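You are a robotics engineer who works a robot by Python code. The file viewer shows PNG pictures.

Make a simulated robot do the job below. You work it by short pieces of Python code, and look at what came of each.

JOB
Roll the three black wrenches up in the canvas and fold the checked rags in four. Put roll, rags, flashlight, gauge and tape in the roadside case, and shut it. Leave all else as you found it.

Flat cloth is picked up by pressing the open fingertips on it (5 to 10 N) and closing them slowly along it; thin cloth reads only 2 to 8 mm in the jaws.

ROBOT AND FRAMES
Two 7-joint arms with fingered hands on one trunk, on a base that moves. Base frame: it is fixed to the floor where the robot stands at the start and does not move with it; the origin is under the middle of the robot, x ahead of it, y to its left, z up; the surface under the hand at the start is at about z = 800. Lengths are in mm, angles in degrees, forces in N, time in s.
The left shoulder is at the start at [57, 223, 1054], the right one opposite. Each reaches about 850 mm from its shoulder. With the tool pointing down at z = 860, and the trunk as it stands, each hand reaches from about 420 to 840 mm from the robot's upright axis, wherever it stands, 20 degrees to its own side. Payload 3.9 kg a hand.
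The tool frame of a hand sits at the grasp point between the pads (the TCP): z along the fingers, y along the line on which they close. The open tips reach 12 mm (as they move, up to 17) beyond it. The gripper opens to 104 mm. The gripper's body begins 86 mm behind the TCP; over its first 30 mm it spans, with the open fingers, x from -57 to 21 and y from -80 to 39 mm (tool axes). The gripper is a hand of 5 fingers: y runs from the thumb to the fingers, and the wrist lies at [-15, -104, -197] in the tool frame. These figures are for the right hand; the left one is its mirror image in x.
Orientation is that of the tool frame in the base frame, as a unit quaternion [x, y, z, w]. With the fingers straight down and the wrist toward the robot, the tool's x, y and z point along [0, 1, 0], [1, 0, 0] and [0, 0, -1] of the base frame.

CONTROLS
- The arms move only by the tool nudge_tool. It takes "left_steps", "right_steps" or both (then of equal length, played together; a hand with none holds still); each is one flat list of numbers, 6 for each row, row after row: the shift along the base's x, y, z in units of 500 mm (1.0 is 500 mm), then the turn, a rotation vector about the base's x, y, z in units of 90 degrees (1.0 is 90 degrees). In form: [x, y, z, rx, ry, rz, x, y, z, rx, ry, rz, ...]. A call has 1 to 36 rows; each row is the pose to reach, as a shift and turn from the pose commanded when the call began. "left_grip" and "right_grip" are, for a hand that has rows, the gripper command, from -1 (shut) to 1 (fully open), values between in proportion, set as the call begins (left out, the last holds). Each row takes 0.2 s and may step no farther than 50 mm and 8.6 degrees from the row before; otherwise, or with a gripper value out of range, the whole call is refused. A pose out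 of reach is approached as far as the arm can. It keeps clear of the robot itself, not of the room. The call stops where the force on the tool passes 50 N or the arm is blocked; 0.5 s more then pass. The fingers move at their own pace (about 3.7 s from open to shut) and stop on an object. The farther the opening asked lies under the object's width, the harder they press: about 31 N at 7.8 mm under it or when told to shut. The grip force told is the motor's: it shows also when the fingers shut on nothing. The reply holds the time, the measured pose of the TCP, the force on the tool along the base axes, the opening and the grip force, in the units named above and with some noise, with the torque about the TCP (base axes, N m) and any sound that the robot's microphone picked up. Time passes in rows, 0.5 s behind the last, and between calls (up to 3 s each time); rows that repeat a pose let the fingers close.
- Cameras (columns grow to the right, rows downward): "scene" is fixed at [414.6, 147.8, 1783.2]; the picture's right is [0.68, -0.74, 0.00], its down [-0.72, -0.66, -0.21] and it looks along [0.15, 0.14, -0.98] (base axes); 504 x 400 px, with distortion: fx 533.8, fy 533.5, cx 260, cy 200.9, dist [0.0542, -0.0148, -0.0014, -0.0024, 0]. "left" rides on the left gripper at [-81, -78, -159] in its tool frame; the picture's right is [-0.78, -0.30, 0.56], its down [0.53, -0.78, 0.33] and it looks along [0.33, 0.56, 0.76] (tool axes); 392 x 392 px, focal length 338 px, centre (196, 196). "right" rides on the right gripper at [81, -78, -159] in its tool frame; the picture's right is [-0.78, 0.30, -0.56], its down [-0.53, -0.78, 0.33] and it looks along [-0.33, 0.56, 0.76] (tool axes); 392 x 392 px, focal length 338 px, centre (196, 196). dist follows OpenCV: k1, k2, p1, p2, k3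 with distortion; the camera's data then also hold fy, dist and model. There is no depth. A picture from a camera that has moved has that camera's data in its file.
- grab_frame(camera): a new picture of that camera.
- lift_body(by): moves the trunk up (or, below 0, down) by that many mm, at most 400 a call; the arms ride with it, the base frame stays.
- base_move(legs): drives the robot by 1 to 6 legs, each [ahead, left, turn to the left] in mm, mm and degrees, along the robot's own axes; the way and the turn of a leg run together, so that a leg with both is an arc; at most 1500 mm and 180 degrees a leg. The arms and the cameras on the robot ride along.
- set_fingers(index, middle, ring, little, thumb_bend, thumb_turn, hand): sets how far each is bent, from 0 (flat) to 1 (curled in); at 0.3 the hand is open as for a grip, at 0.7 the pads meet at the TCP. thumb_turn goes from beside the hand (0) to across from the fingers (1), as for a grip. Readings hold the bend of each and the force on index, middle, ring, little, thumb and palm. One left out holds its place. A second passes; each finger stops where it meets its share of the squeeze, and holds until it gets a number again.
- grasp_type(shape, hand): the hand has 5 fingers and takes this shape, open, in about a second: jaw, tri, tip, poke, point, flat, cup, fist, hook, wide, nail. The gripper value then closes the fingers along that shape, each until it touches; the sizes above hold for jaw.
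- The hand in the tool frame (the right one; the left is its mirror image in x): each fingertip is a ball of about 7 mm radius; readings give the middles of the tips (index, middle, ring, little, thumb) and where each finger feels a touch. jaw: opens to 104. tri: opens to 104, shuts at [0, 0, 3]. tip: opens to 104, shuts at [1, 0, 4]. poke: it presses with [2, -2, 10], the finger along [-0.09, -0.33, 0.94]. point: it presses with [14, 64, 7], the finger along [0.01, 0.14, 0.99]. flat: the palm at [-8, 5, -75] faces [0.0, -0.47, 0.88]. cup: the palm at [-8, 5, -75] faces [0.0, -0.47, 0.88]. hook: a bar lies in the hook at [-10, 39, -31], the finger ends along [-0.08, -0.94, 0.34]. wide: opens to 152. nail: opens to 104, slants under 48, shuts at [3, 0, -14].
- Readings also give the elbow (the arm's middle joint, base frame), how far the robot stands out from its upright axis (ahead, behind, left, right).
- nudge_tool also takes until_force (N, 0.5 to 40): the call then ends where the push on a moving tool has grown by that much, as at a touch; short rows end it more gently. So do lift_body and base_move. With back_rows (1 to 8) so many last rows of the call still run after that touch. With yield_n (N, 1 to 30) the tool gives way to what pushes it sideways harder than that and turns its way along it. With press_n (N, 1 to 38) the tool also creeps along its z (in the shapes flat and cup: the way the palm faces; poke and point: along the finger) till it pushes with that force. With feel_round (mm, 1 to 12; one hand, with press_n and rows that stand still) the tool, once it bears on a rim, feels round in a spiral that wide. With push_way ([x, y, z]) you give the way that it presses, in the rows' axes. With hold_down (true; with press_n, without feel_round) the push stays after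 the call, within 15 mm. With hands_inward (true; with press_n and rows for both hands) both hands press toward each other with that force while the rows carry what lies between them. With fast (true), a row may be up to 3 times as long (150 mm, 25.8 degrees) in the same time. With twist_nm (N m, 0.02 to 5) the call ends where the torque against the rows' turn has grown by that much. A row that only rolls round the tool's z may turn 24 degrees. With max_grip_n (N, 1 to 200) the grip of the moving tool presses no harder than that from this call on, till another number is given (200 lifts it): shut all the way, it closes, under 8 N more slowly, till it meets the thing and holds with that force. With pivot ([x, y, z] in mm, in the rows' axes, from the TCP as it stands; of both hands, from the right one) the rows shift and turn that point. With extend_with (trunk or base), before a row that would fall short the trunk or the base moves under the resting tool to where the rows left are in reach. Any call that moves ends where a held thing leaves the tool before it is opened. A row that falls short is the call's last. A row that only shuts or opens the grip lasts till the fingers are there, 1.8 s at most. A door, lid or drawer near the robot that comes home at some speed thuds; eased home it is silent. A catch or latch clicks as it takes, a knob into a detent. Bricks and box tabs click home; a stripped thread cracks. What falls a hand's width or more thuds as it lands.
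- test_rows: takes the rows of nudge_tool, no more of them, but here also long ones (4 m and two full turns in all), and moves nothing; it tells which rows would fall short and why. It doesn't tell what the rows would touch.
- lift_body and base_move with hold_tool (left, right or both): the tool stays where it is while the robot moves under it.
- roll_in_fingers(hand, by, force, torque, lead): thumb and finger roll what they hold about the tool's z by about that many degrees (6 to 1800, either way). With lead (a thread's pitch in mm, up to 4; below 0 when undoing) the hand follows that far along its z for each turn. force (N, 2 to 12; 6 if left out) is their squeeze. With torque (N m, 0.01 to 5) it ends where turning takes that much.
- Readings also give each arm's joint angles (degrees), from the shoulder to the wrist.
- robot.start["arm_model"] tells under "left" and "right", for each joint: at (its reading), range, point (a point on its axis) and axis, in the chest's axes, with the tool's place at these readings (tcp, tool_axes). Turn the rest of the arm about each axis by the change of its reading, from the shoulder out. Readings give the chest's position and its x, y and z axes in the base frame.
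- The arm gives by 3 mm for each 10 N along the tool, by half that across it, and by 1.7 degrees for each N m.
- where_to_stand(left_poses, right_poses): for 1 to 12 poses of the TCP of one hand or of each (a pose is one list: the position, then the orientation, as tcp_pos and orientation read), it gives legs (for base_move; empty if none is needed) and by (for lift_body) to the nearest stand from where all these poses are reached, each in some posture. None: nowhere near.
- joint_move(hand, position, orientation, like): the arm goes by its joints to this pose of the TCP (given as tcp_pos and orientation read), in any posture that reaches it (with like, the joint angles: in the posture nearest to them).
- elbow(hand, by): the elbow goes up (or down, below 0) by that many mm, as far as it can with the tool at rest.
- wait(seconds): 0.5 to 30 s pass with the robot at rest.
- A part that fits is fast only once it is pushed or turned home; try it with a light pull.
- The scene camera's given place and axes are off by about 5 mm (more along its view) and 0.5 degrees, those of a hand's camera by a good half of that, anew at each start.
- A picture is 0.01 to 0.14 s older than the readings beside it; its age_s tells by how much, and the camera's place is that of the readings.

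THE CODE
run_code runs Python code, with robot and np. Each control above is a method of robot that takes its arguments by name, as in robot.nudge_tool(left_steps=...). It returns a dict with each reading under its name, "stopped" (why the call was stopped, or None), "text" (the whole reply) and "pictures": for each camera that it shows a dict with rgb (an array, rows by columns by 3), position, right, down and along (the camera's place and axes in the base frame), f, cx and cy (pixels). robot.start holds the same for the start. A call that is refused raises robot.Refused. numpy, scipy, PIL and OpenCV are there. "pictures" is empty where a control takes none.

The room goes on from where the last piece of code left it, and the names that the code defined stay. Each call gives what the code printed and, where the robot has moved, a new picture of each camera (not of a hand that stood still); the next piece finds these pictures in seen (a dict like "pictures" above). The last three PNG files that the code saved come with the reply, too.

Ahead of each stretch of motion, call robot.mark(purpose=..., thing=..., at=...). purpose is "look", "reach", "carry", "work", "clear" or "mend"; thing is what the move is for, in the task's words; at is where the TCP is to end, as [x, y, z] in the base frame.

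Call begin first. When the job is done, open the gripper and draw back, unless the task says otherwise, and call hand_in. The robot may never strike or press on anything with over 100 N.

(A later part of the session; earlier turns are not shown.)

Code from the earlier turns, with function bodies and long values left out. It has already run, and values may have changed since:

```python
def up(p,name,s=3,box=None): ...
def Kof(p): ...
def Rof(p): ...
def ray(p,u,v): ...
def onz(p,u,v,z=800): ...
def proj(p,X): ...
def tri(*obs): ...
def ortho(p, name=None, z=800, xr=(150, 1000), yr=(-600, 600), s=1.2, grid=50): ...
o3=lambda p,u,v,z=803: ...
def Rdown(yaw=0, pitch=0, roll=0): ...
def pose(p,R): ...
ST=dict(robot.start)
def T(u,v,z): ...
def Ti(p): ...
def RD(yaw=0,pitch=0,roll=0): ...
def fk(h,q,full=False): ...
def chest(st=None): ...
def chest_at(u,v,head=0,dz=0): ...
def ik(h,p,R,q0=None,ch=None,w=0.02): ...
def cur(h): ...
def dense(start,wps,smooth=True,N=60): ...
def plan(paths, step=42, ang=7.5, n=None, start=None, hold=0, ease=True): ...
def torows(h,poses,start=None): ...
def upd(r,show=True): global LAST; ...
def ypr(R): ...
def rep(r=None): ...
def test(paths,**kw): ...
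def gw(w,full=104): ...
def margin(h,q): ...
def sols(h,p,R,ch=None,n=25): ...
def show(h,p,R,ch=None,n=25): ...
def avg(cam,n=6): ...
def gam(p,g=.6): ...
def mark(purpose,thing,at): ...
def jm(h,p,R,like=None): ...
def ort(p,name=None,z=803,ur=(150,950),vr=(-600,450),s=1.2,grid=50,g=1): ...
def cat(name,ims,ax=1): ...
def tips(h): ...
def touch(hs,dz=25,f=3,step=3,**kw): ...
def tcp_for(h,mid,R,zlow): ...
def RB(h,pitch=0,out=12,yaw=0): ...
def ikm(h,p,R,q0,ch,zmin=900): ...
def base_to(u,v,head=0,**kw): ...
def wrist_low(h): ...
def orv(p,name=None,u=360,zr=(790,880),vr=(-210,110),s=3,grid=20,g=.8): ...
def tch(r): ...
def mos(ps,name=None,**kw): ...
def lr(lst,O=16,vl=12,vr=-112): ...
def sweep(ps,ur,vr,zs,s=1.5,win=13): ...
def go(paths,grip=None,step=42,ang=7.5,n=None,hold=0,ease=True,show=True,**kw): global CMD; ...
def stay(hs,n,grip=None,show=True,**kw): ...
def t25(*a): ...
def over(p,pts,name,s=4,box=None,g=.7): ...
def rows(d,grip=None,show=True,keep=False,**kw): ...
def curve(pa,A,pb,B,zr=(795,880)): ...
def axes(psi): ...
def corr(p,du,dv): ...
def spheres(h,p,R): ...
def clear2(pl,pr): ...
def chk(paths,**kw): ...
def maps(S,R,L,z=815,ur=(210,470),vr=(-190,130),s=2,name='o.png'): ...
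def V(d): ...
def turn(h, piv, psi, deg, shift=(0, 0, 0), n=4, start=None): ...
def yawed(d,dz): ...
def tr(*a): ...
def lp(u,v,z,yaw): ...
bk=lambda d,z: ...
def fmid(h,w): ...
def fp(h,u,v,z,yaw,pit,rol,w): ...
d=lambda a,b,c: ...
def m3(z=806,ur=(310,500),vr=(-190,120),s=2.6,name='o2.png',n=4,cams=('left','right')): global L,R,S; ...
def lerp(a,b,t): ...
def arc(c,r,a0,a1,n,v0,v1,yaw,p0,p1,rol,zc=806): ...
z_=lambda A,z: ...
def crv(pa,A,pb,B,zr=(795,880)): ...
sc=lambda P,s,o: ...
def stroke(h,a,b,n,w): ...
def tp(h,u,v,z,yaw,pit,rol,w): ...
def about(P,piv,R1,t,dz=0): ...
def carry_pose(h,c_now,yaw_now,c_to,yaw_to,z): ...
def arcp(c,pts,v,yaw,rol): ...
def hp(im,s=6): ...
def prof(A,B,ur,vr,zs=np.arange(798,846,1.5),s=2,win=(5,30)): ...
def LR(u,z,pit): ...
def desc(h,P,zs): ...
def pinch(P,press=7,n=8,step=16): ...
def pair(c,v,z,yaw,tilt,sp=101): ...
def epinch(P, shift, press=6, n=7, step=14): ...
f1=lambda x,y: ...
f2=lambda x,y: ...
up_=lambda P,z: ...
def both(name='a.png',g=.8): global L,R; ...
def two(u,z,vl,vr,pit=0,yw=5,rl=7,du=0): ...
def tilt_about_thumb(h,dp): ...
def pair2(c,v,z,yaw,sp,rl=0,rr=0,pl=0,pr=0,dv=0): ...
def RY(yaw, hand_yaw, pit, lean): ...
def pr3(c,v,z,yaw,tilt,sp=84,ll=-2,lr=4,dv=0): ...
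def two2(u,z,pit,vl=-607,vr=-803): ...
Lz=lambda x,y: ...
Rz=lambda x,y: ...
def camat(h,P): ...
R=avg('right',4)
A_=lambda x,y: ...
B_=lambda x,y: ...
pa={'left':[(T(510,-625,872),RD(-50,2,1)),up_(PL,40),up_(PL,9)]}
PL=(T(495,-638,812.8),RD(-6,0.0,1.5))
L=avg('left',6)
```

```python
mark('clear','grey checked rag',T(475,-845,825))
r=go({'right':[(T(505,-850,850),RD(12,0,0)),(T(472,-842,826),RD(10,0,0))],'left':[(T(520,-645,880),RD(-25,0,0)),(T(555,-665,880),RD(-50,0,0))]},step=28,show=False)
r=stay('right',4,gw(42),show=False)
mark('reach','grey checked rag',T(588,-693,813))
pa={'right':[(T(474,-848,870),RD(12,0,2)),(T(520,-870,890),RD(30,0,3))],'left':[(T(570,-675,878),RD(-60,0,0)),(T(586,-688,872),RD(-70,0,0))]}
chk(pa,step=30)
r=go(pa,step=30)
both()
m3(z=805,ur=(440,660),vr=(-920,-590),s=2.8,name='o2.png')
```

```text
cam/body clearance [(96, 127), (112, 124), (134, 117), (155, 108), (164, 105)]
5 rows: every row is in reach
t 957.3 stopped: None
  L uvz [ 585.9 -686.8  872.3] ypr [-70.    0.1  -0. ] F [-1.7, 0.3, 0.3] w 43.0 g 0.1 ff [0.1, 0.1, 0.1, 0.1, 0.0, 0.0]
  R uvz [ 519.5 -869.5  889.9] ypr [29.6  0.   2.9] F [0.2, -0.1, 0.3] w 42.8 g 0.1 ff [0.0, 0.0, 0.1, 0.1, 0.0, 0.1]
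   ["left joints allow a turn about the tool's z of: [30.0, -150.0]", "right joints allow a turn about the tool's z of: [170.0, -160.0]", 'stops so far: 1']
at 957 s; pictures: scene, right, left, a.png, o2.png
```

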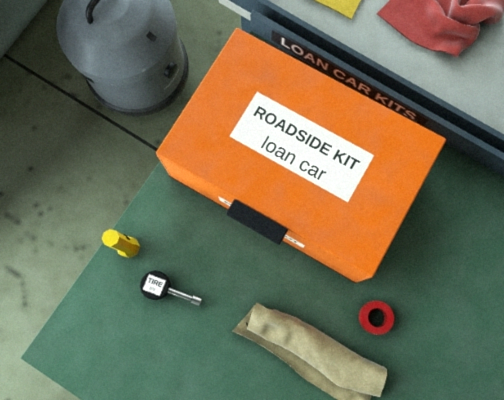

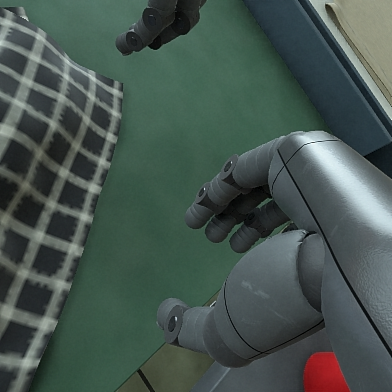

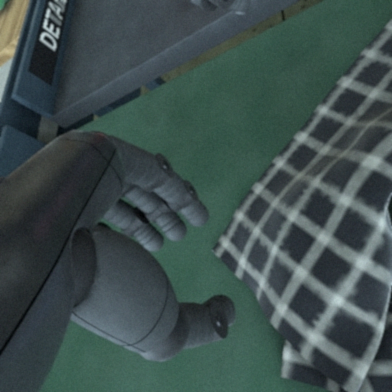

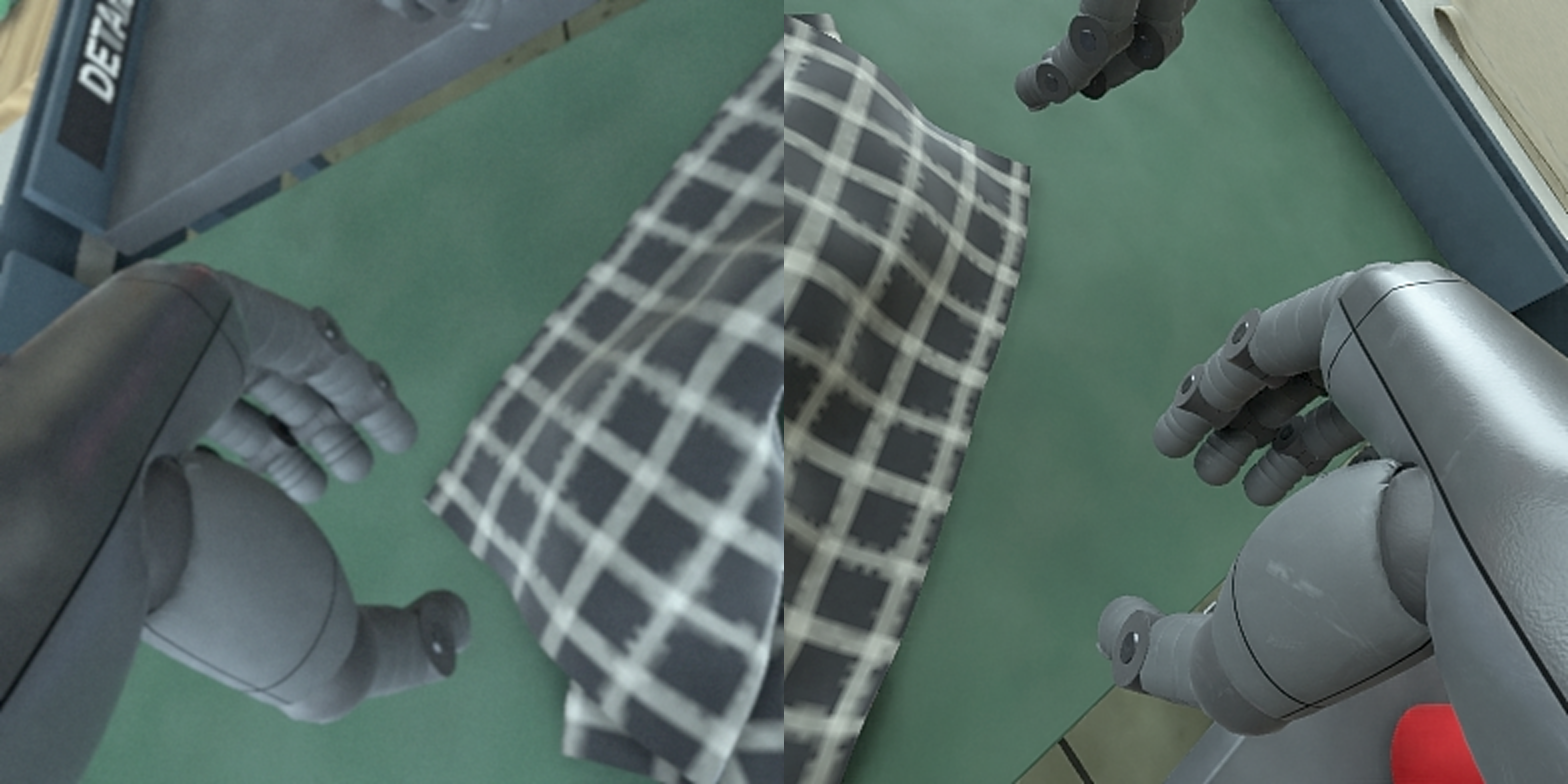

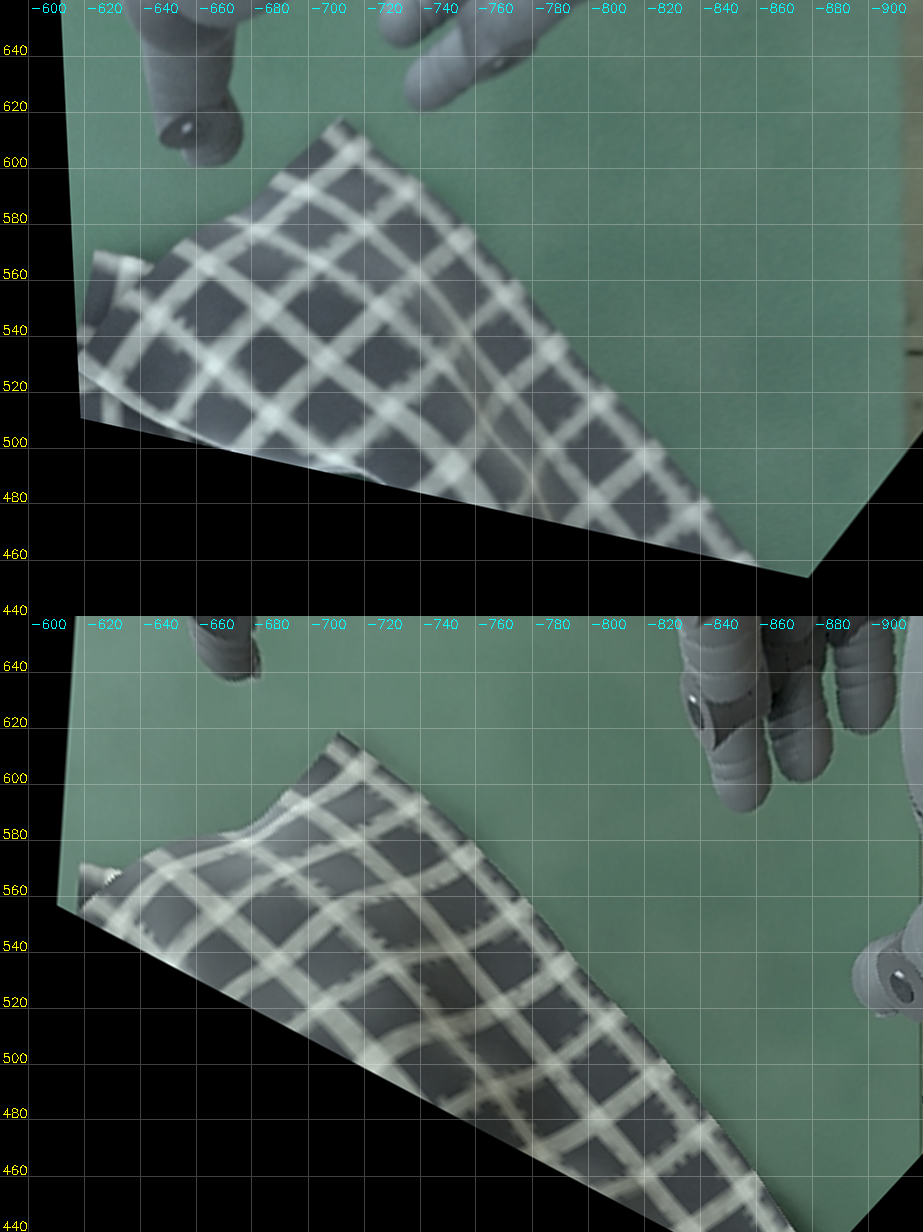

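```python
PL=(T(575,-711,812.8),RY(0,-84,0.5,-1))
pa={'left':[up_(PL,35),up_(PL,10)],'right':[(T(490,-872,900),RD(25,0,4)),(T(470,-872,905),RD(20,0,4))]}
chk(pa,step=30)
r=go(pa,step=30,show=False)
r=pinch({'left':PL},press=7,n=8)
print(ST['left_fingertips'])
both()
```

```text
cam/body clearance [(162, 89), (176, 87), (184, 105)]
3 rows: every row is in reach
left [[570.7, -739.5, 810.0], [588.1, -738.6, 810.2], [571.7, -682.7, 809.2]]
t 964.2 stopped: None
  L uvz [ 574.  -712.2  813.8] ypr [-83.7   0.7   0.8] F [-1.7, 0.6, 7.5] w 0.0 g 31.1 ff [0.0, 0.1, 0.1, 0.1, 0.0, 0.0]
  R uvz [ 469.8 -871.8  905. ] ypr [20.1  0.1  4.2] F [0.3, -0.1, 0.2] w 42.8 g 0.0 ff [0.0, 0.1, 0.0, 0.0, 0.0, 0.0]
   ["left joints allow a turn about the tool's z of: [20.0, -160.0]", 'stops so far: 1']
[[-7.6, 0.3, 3.3], [11.4, 2.8, 4.0], [28.3, 0.2, 1.1], [42.2, 1.2, -11.7], [1.5, 0.1, 3.6]]
at 964 s; pictures: scene, right, left, a.png
```

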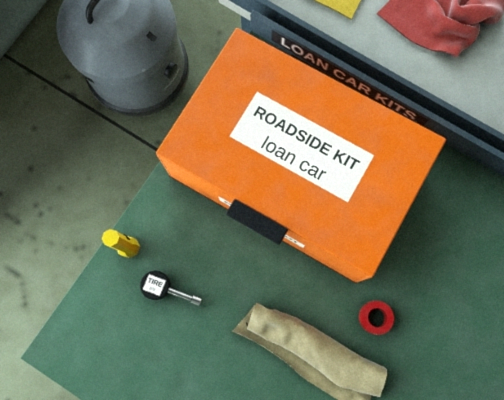

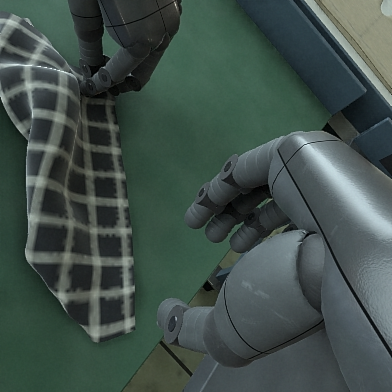

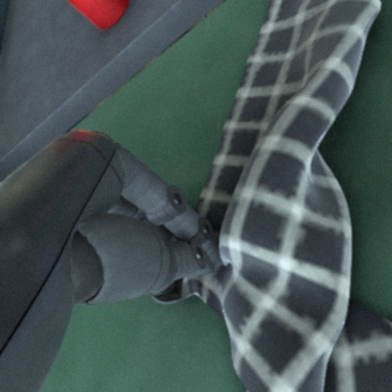

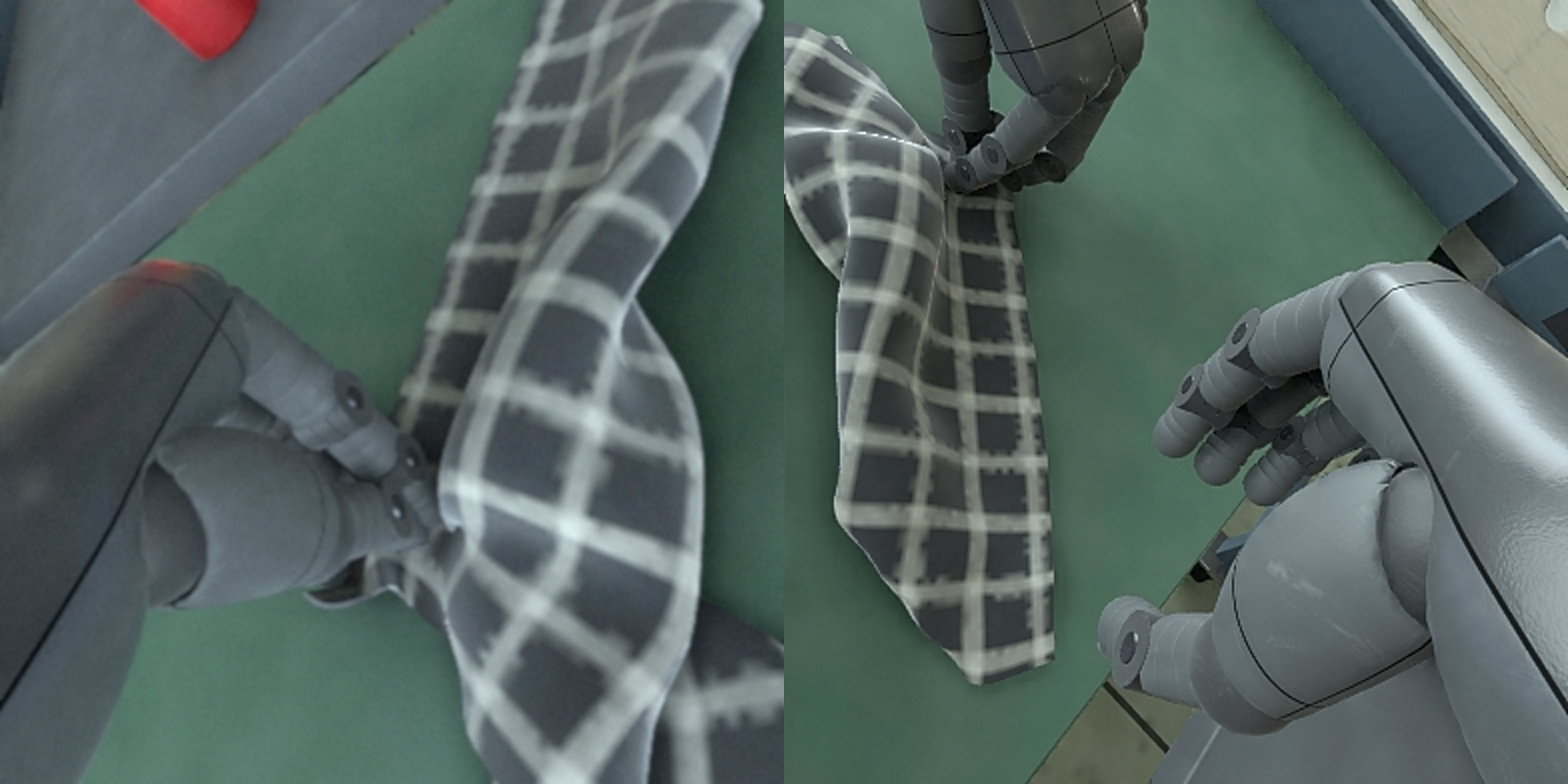

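```python
r=go({'left':[(cur('left')[0]+V([4,4,34]),cur('left')[1])]},step=14)
print(ST['left_fingertips'])
both()
m3(z=805,ur=(400,660),vr=(-920,-590),s=2.6,name='o2.png')
```

```text
t 965.3 stopped: None
  L uvz [ 578.3 -707.9  844.5] ypr [-83.7   0.5   0.7] F [-1.5, 0.5, 0.3] w 0.0 g 31.0 ff [0.1, 0.0, 0.0, 0.1, 0.1, 0.1]
  R uvz [ 470.3 -872.   905. ] ypr [20.1  0.1  4.2] F [0.4, 0.0, 0.1] w 42.8 g 0.0 ff [0.1, 0.0, 0.0, 0.1, 0.0, 0.1]
   ["left joints allow a turn about the tool's z of: [30.0, -160.0]", 'stops so far: 1']
[[-6.9, 2.1, 3.6], [12.6, 3.9, 4.5], [28.3, 0.2, 1.1], [42.2, 1.2, -11.7], [0.4, 1.6, 1.8]]
at 965 s; pictures: scene, left, a.png, o2.png
```

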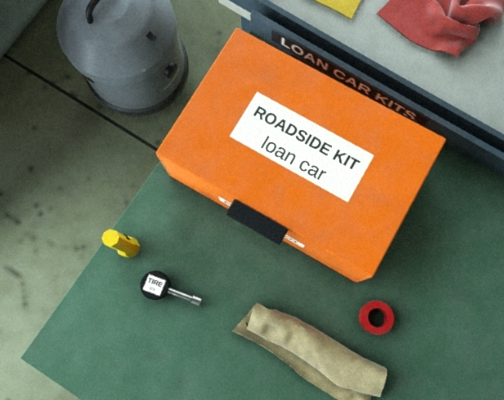

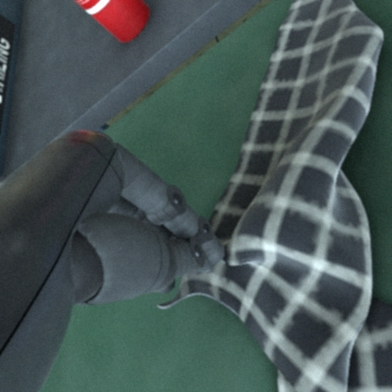

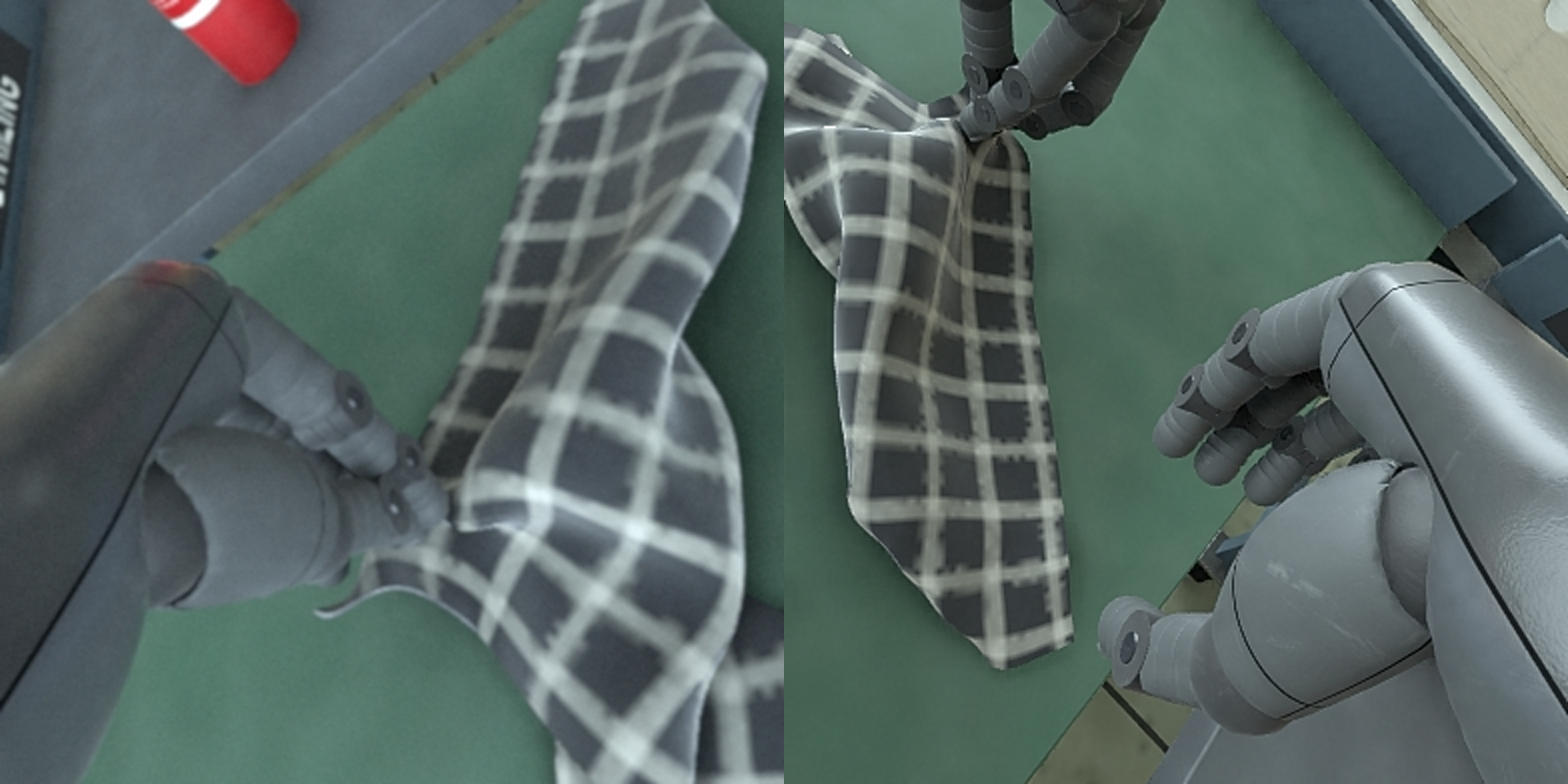

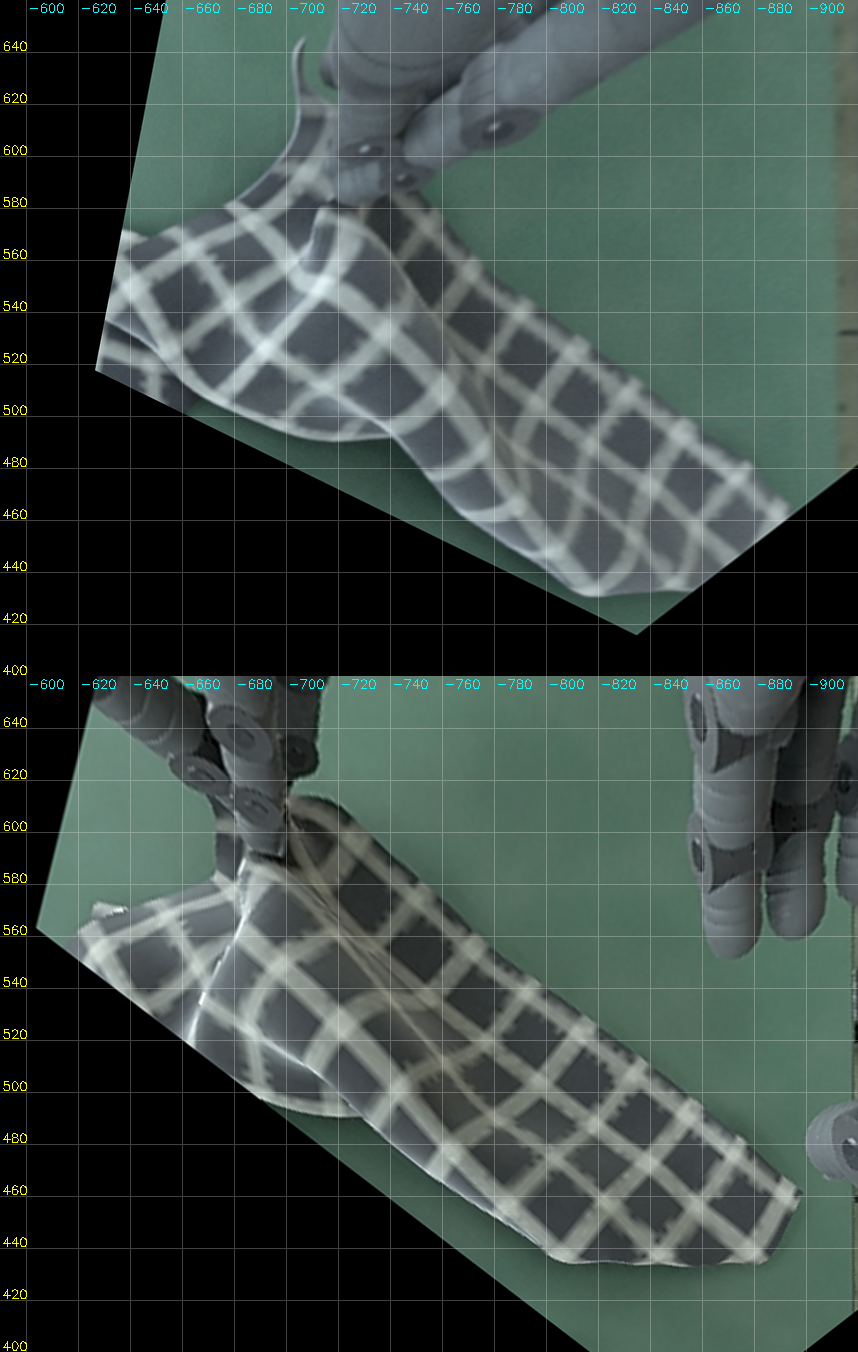

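```python
mark('work','grey checked rag',T(590,-650,865))
r=go({'left':[(T(586,-660,862),RY(0,-75,0,-2))]},step=16)
print(ST['left_fingertips'])
both()
```

```text
t 966.7 stopped: None
  L uvz [ 586.5 -659.6  861.6] ypr [-75.    0.8   2.3] F [-1.9, 0.2, 0.2] w 0.0 g 31.0 ff [0.0, 0.0, 0.0, 0.0, 0.0, 0.0]
  R uvz [ 470.2 -872.   904.8] ypr [20.1  0.1  4.2] F [0.3, 0.0, 0.3] w 42.8 g 0.0 ff [0.0, 0.1, 0.0, 0.0, 0.0, 0.1]
   ["left joints allow a turn about the tool's z of: [40.0, -170.0]", 'stops so far: 1']
[[-6.9, 2.1, 3.6], [12.6, 3.9, 4.5], [28.3, 0.2, 1.1], [42.2, 1.2, -11.7], [0.4, 1.6, 1.8]]
at 967 s; pictures: scene, left, a.png
```

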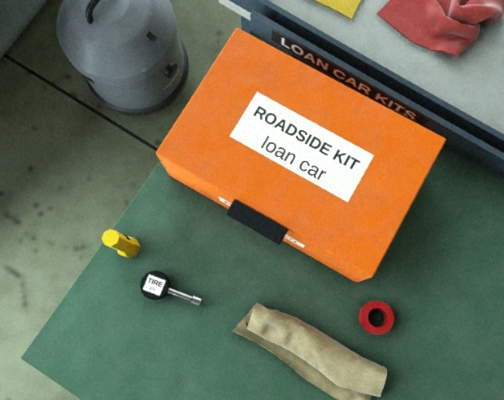

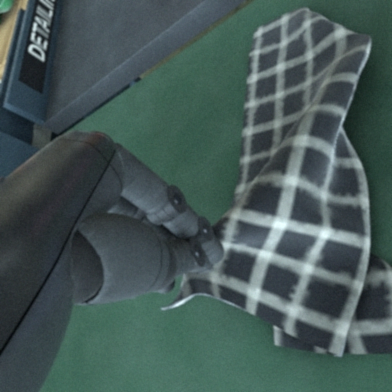

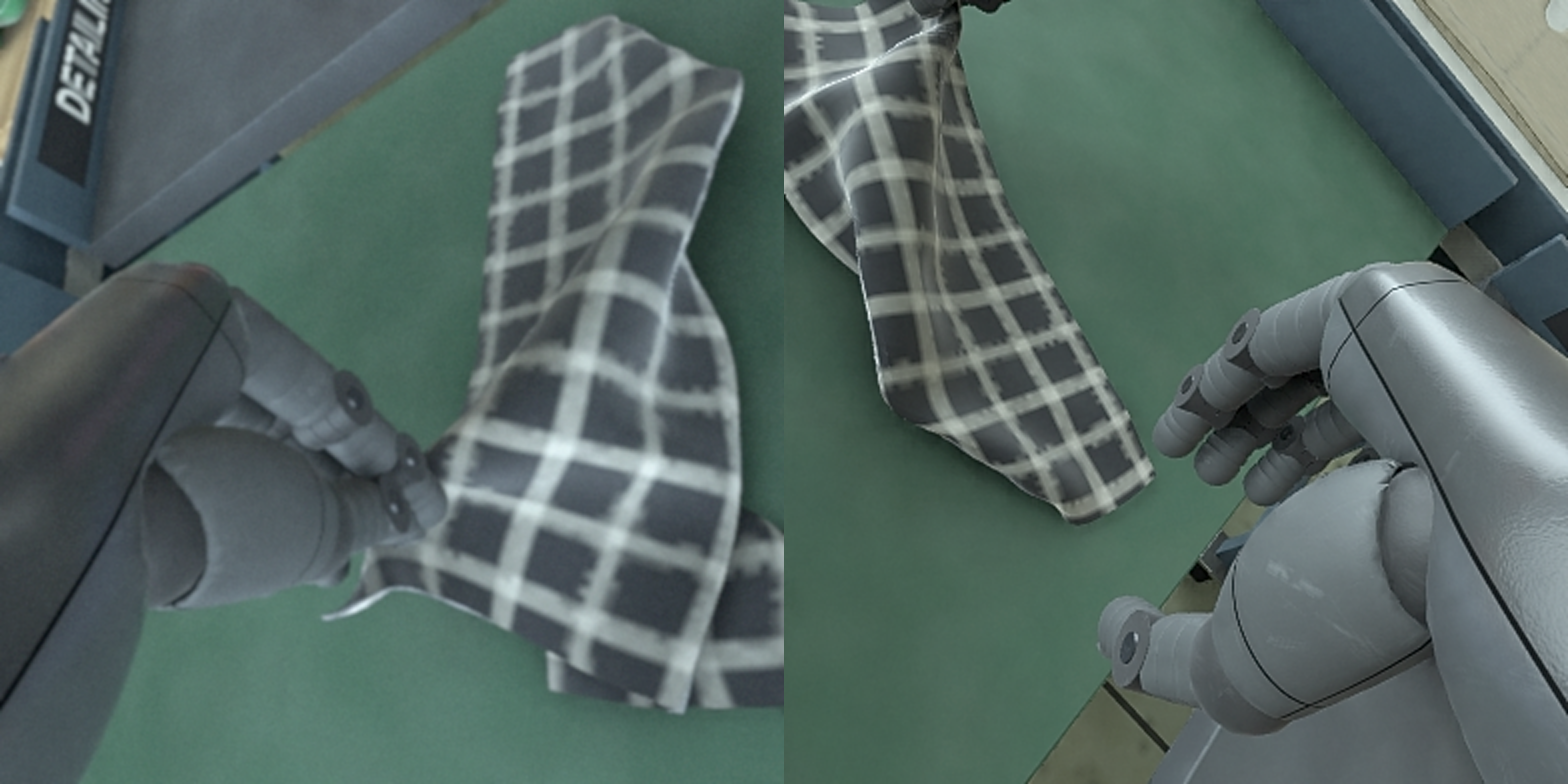

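```python
m3(z=803,ur=(430,660),vr=(-900,-620),s=3.2,name='o2.png')
up(gam(R,.7),'r.png',5,(30,130,200,280))
print(tr((R,185.5,238),(L,254,34)),tr((R,143,261),(L,305,8)))
```

```text
(array([ 545.4, -880. ,  796.6]), [0.2, 0.2]) (array([ 496.1, -865.9,  801.7]), [0.9, 0.9])
at 967 s; pictures: o2.png, r.png
```

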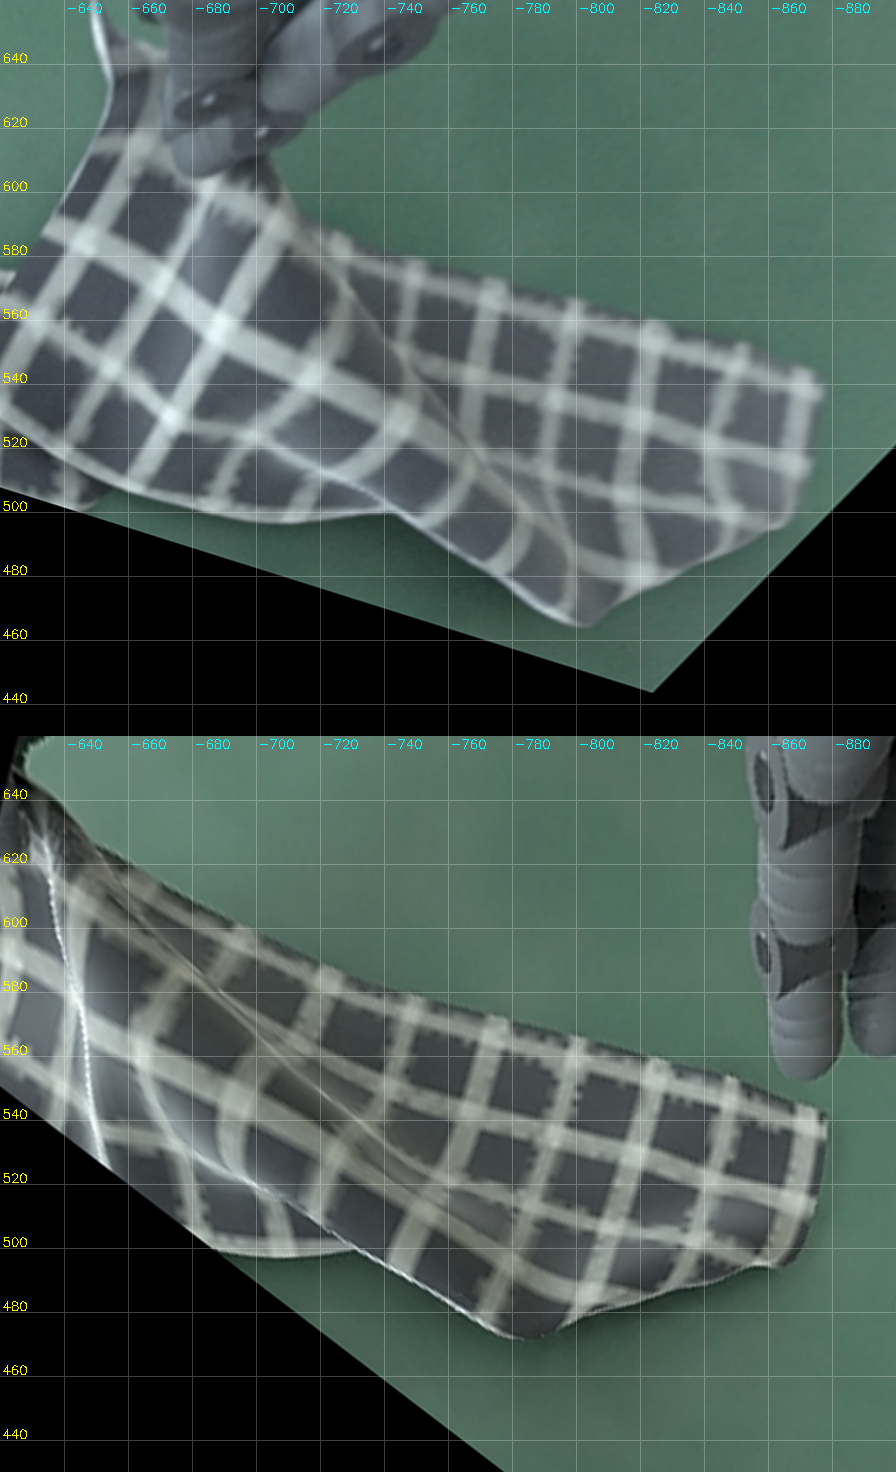

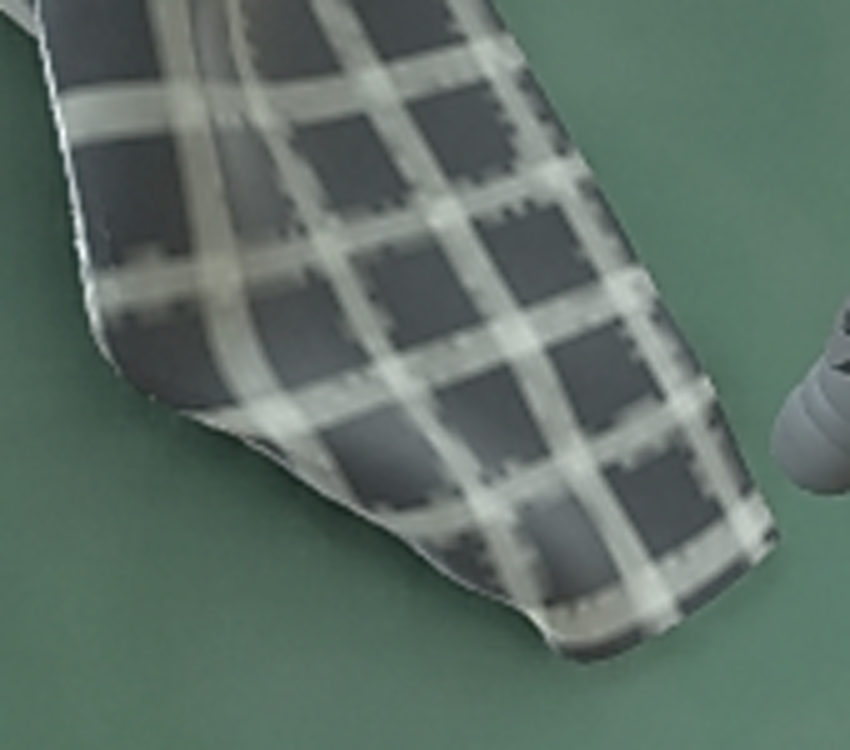

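```python
PR=(T(531,-838,812.6),RY(0,76,0.3,3))
pa={'right':[(T(505,-858,880),RY(0,58,0,3)),up_(PR,30),up_(PR,10)]}
chk(pa,step=30,ang=8)
mark('reach','grey checked rag',PR[0])
r=go(pa,step=30,ang=8,show=False)
r=pinch({'right':PR},press=7,n=8)
print(ST['right_fingertips'])
both('b.png')
mark('work','grey checked rag',T(540,-838,865))
r=go({'right':[(T(540,-838,862),cur('right')[1])]},step=16)
both()
```

```text
cam/body clearance [(213, 150), (215, 142), (208, 133), (202, 122), (195, 109), (189, 95), (184, 77), (190, 72), (195, 72)]
9 rows: every row is in reach
right [[532.1, -809.6, 808.4], [547.8, -815.0, 808.9], [524.1, -866.1, 810.1]]
t 974.0 stopped: None
  L uvz [ 586.2 -659.6  861.5] ypr [-75.1   0.7   2.3] F [-1.7, -0.9, 0.1] w 0.0 g 30.6 ff [0.0, 0.0, 0.0, 0.1, 0.0, 0.0]
  R uvz [ 531.7 -837.5  812.5] ypr [75.7  0.   2.8] F [1.8, 1.2, 7.4] w 1.5 g 31.5 ff [0.0, 0.0, 0.0, 0.0, 0.1, 0.0]
   ["right joints allow a turn about the tool's z of: [220.0, -80.0]", 'stops so far: 1']
[[7.4, 5.1, 4.9], [-11.6, 12.1, 1.6], [-26.6, 3.5, 0.4], [-43.4, 4.7, -11.9], [0.1, -6.4, 2.6]]
t 975.4 stopped: None
  L uvz [ 586.5 -659.5  861.5] ypr [-75.    0.8   2.3] F [-1.7, 0.1, 0.2] w 0.0 g 31.4 ff [0.0, 0.0, 0.1, 0.0, 0.0, 0.1]
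  R uvz [ 538.9 -838.4  858.6] ypr [75.9 -0.3  2.9] F [0.2, 0.1, 0.2] w 1.3 g 30.9 ff [0.0, 0.1, 0.1, 0.0, 0.1, 0.0]
   ["right joints allow a turn about the tool's z of: [220.0, -70.0]", 'stops so far: 1']
at 976 s; pictures: scene, right, b.png, a.png
```

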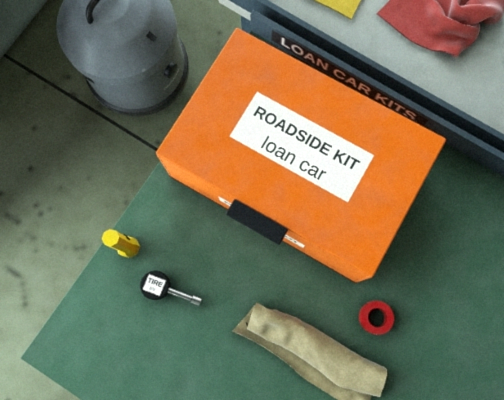

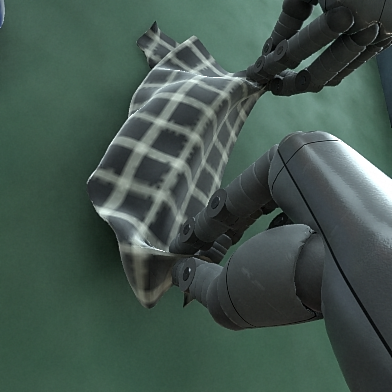

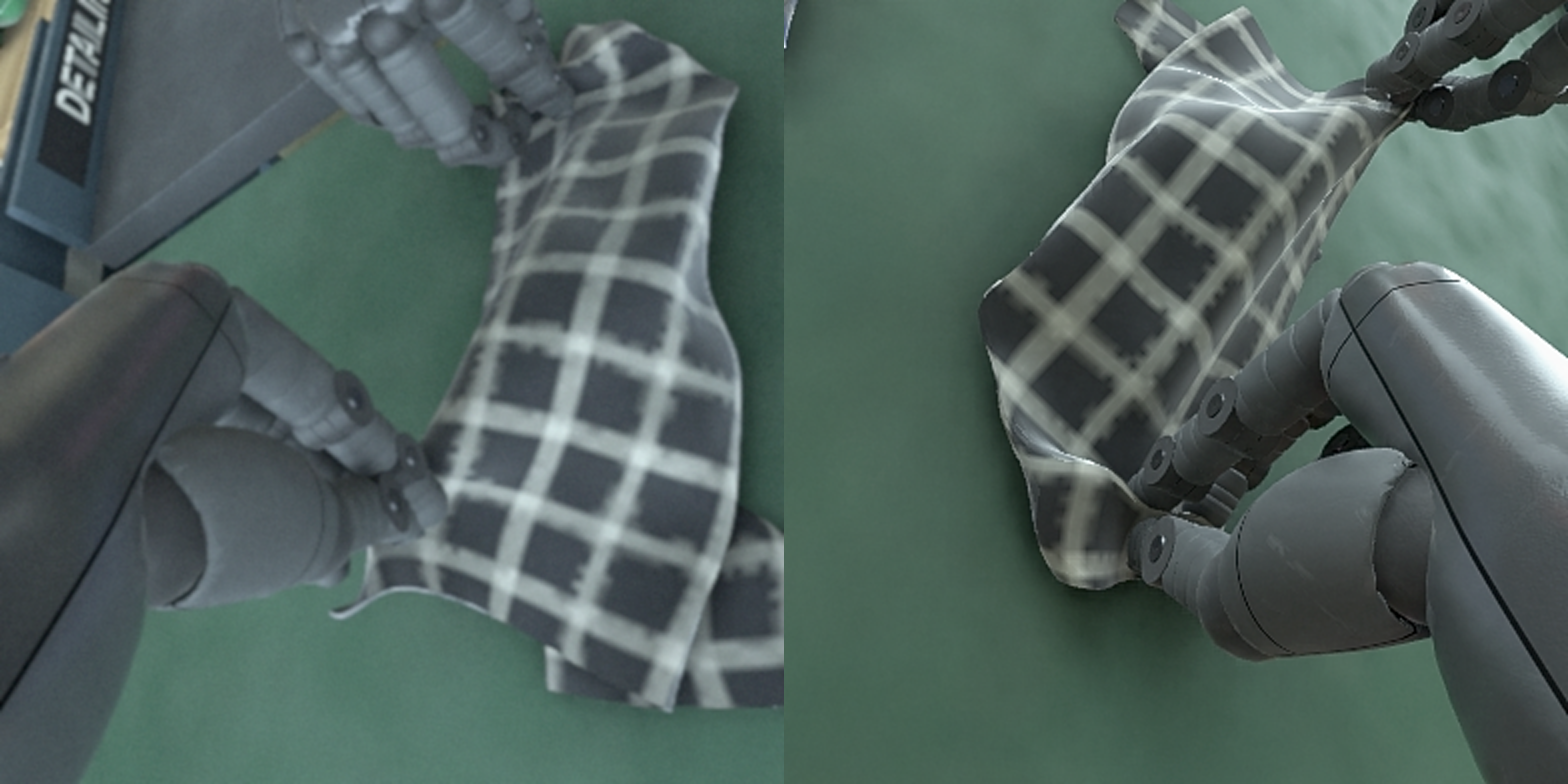

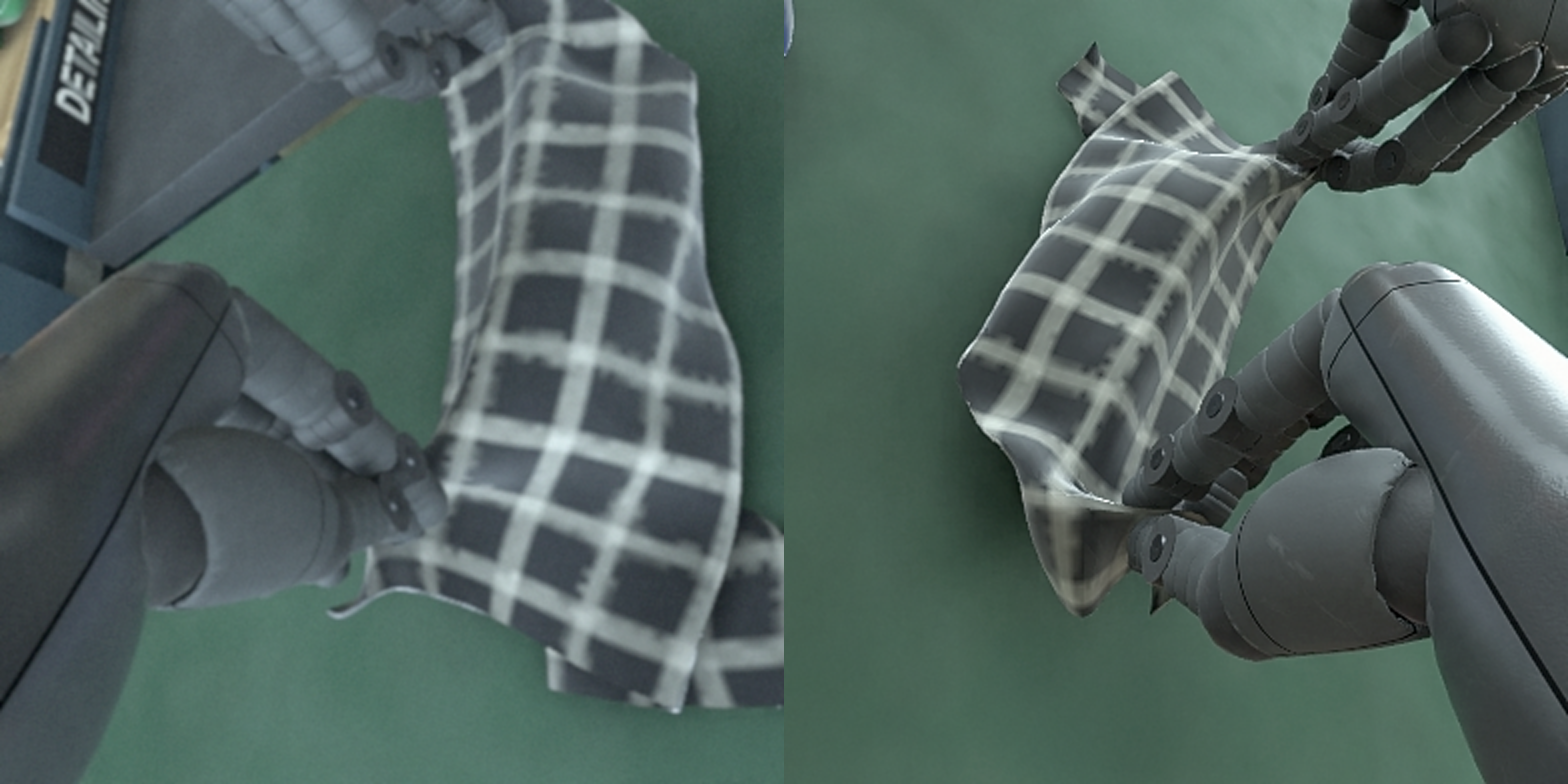

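```python
def two3(u,z,vc,sp=186,lean=0,yl=-84,yr=84): return (T(u,vc+sp/2,z),RY(0,yl,0,lean)),(T(u,vc-sp/2,z),RY(0,yr,0,lean))
W=[((T(570,-650,930),RY(0,-80,0,-3)),(T(545,-834,930),RY(0,80,0,-1))),two3(530,1095,-715,lean=-6)]
pa={'left':[w[0] for w in W],'right':[w[1] for w in W]}
chk(pa,step=26)
mark('work','grey checked rag',W[-1][0][0])
r=go(pa,step=26)
both()
```

```text
cam/body clearance [(186, 68), (190, 66), (194, 65), (197, 65), (200, 65), (203, 64), (205, 64), (206, 64), (207, 63), (207, 62), (207, 62)]
11 rows: every row is in reach
t 978.7 stopped: None
  L uvz [ 529.8 -621.8 1095.3] ypr [-83.9   0.4   5.8] F [-1.4, 0.4, 0.0] w 0.0 g 30.7 ff [0.0, 0.0, 0.0, 0.0, 0.0, 0.0]
  R uvz [ 530.5 -807.9 1094.6] ypr [83.7  0.6 -6.1] F [0.2, 0.1, 0.2] w 1.5 g 30.9 ff [0.0, 0.1, 0.0, 0.1, 0.0, 0.1]
   ["left joints allow a turn about the tool's z of: [40.0, -180.0]", "right joints allow a turn about the tool's z of: [190.0, -40.0]", 'stops so far: 1']
at 980 s; pictures: scene, right, left, a.png
```

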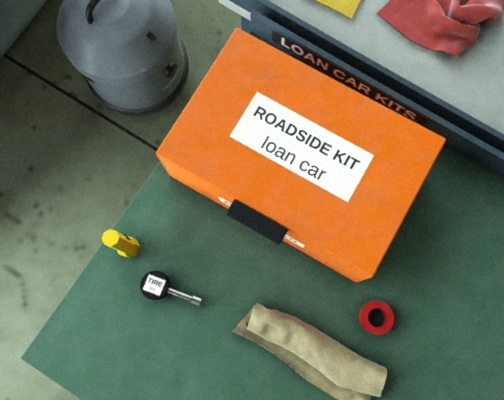

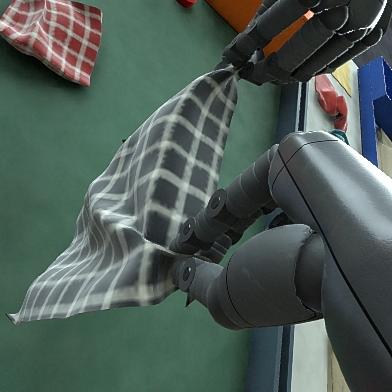

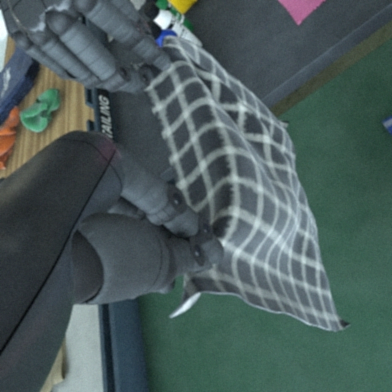

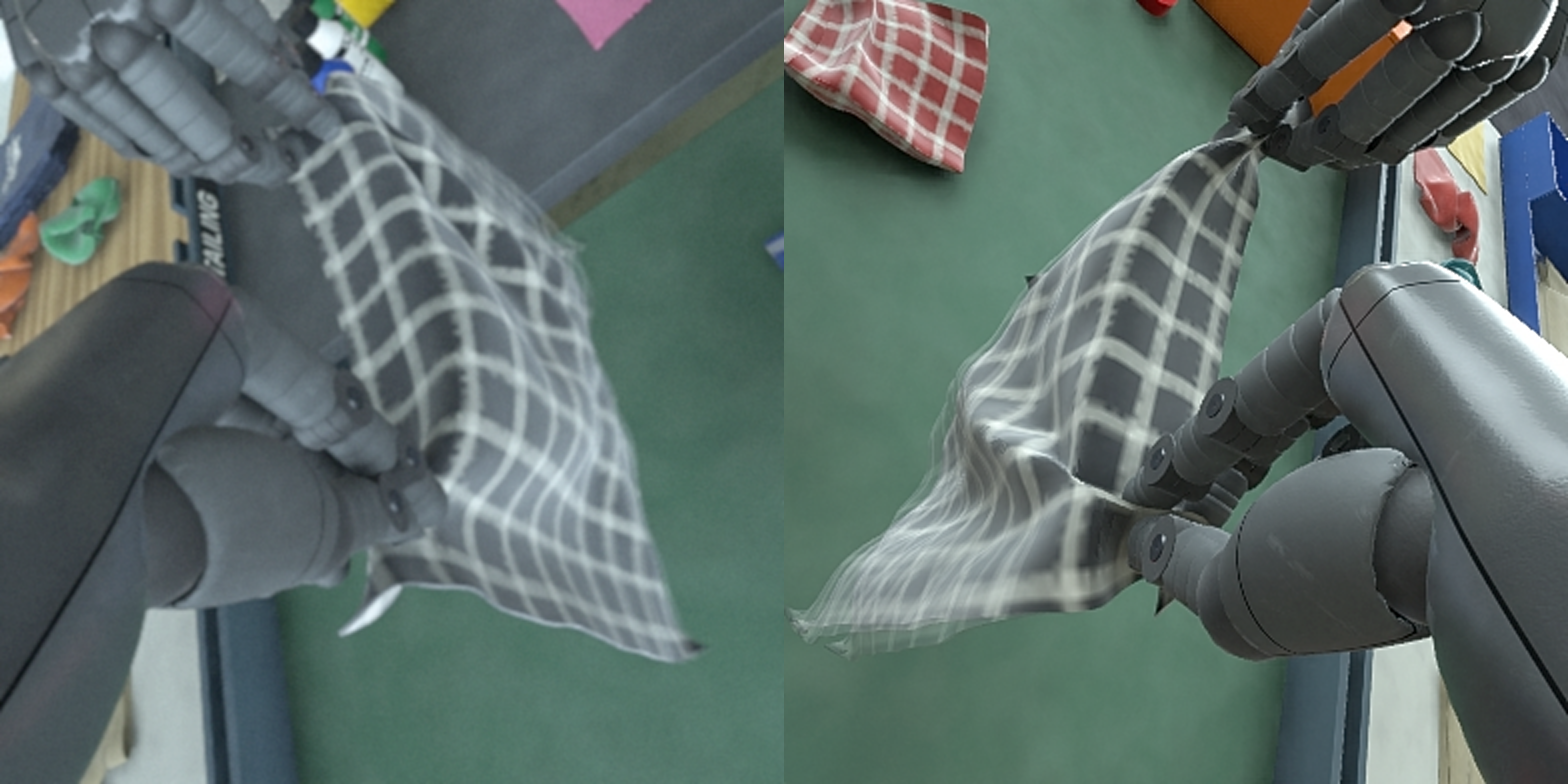

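```python
L=avg('left',4);R=avg('right',4)
up(gam(L,.8),'l.png',3,(130,20,392,350));up(gam(R,.8),'r.png',3,(0,50,260,340))
for P in [two3(690,822,-715,lean=-20),two3(670,822,-715,lean=-15),two3(700,822,-715,lean=-25),two3(700,822,-715,lean=-15,yl=-60,yr=60)]:
    print(robot.test_rows(left_steps=torows('left',[P[0]]),right_steps=torows('right',[P[1]]))['text'].split('\n')[0][:200])
```

```text
every row is in reach
every row is in reach
every row is in reach
every row is in reach
at 981 s; pictures: scene, l.png, r.png
```

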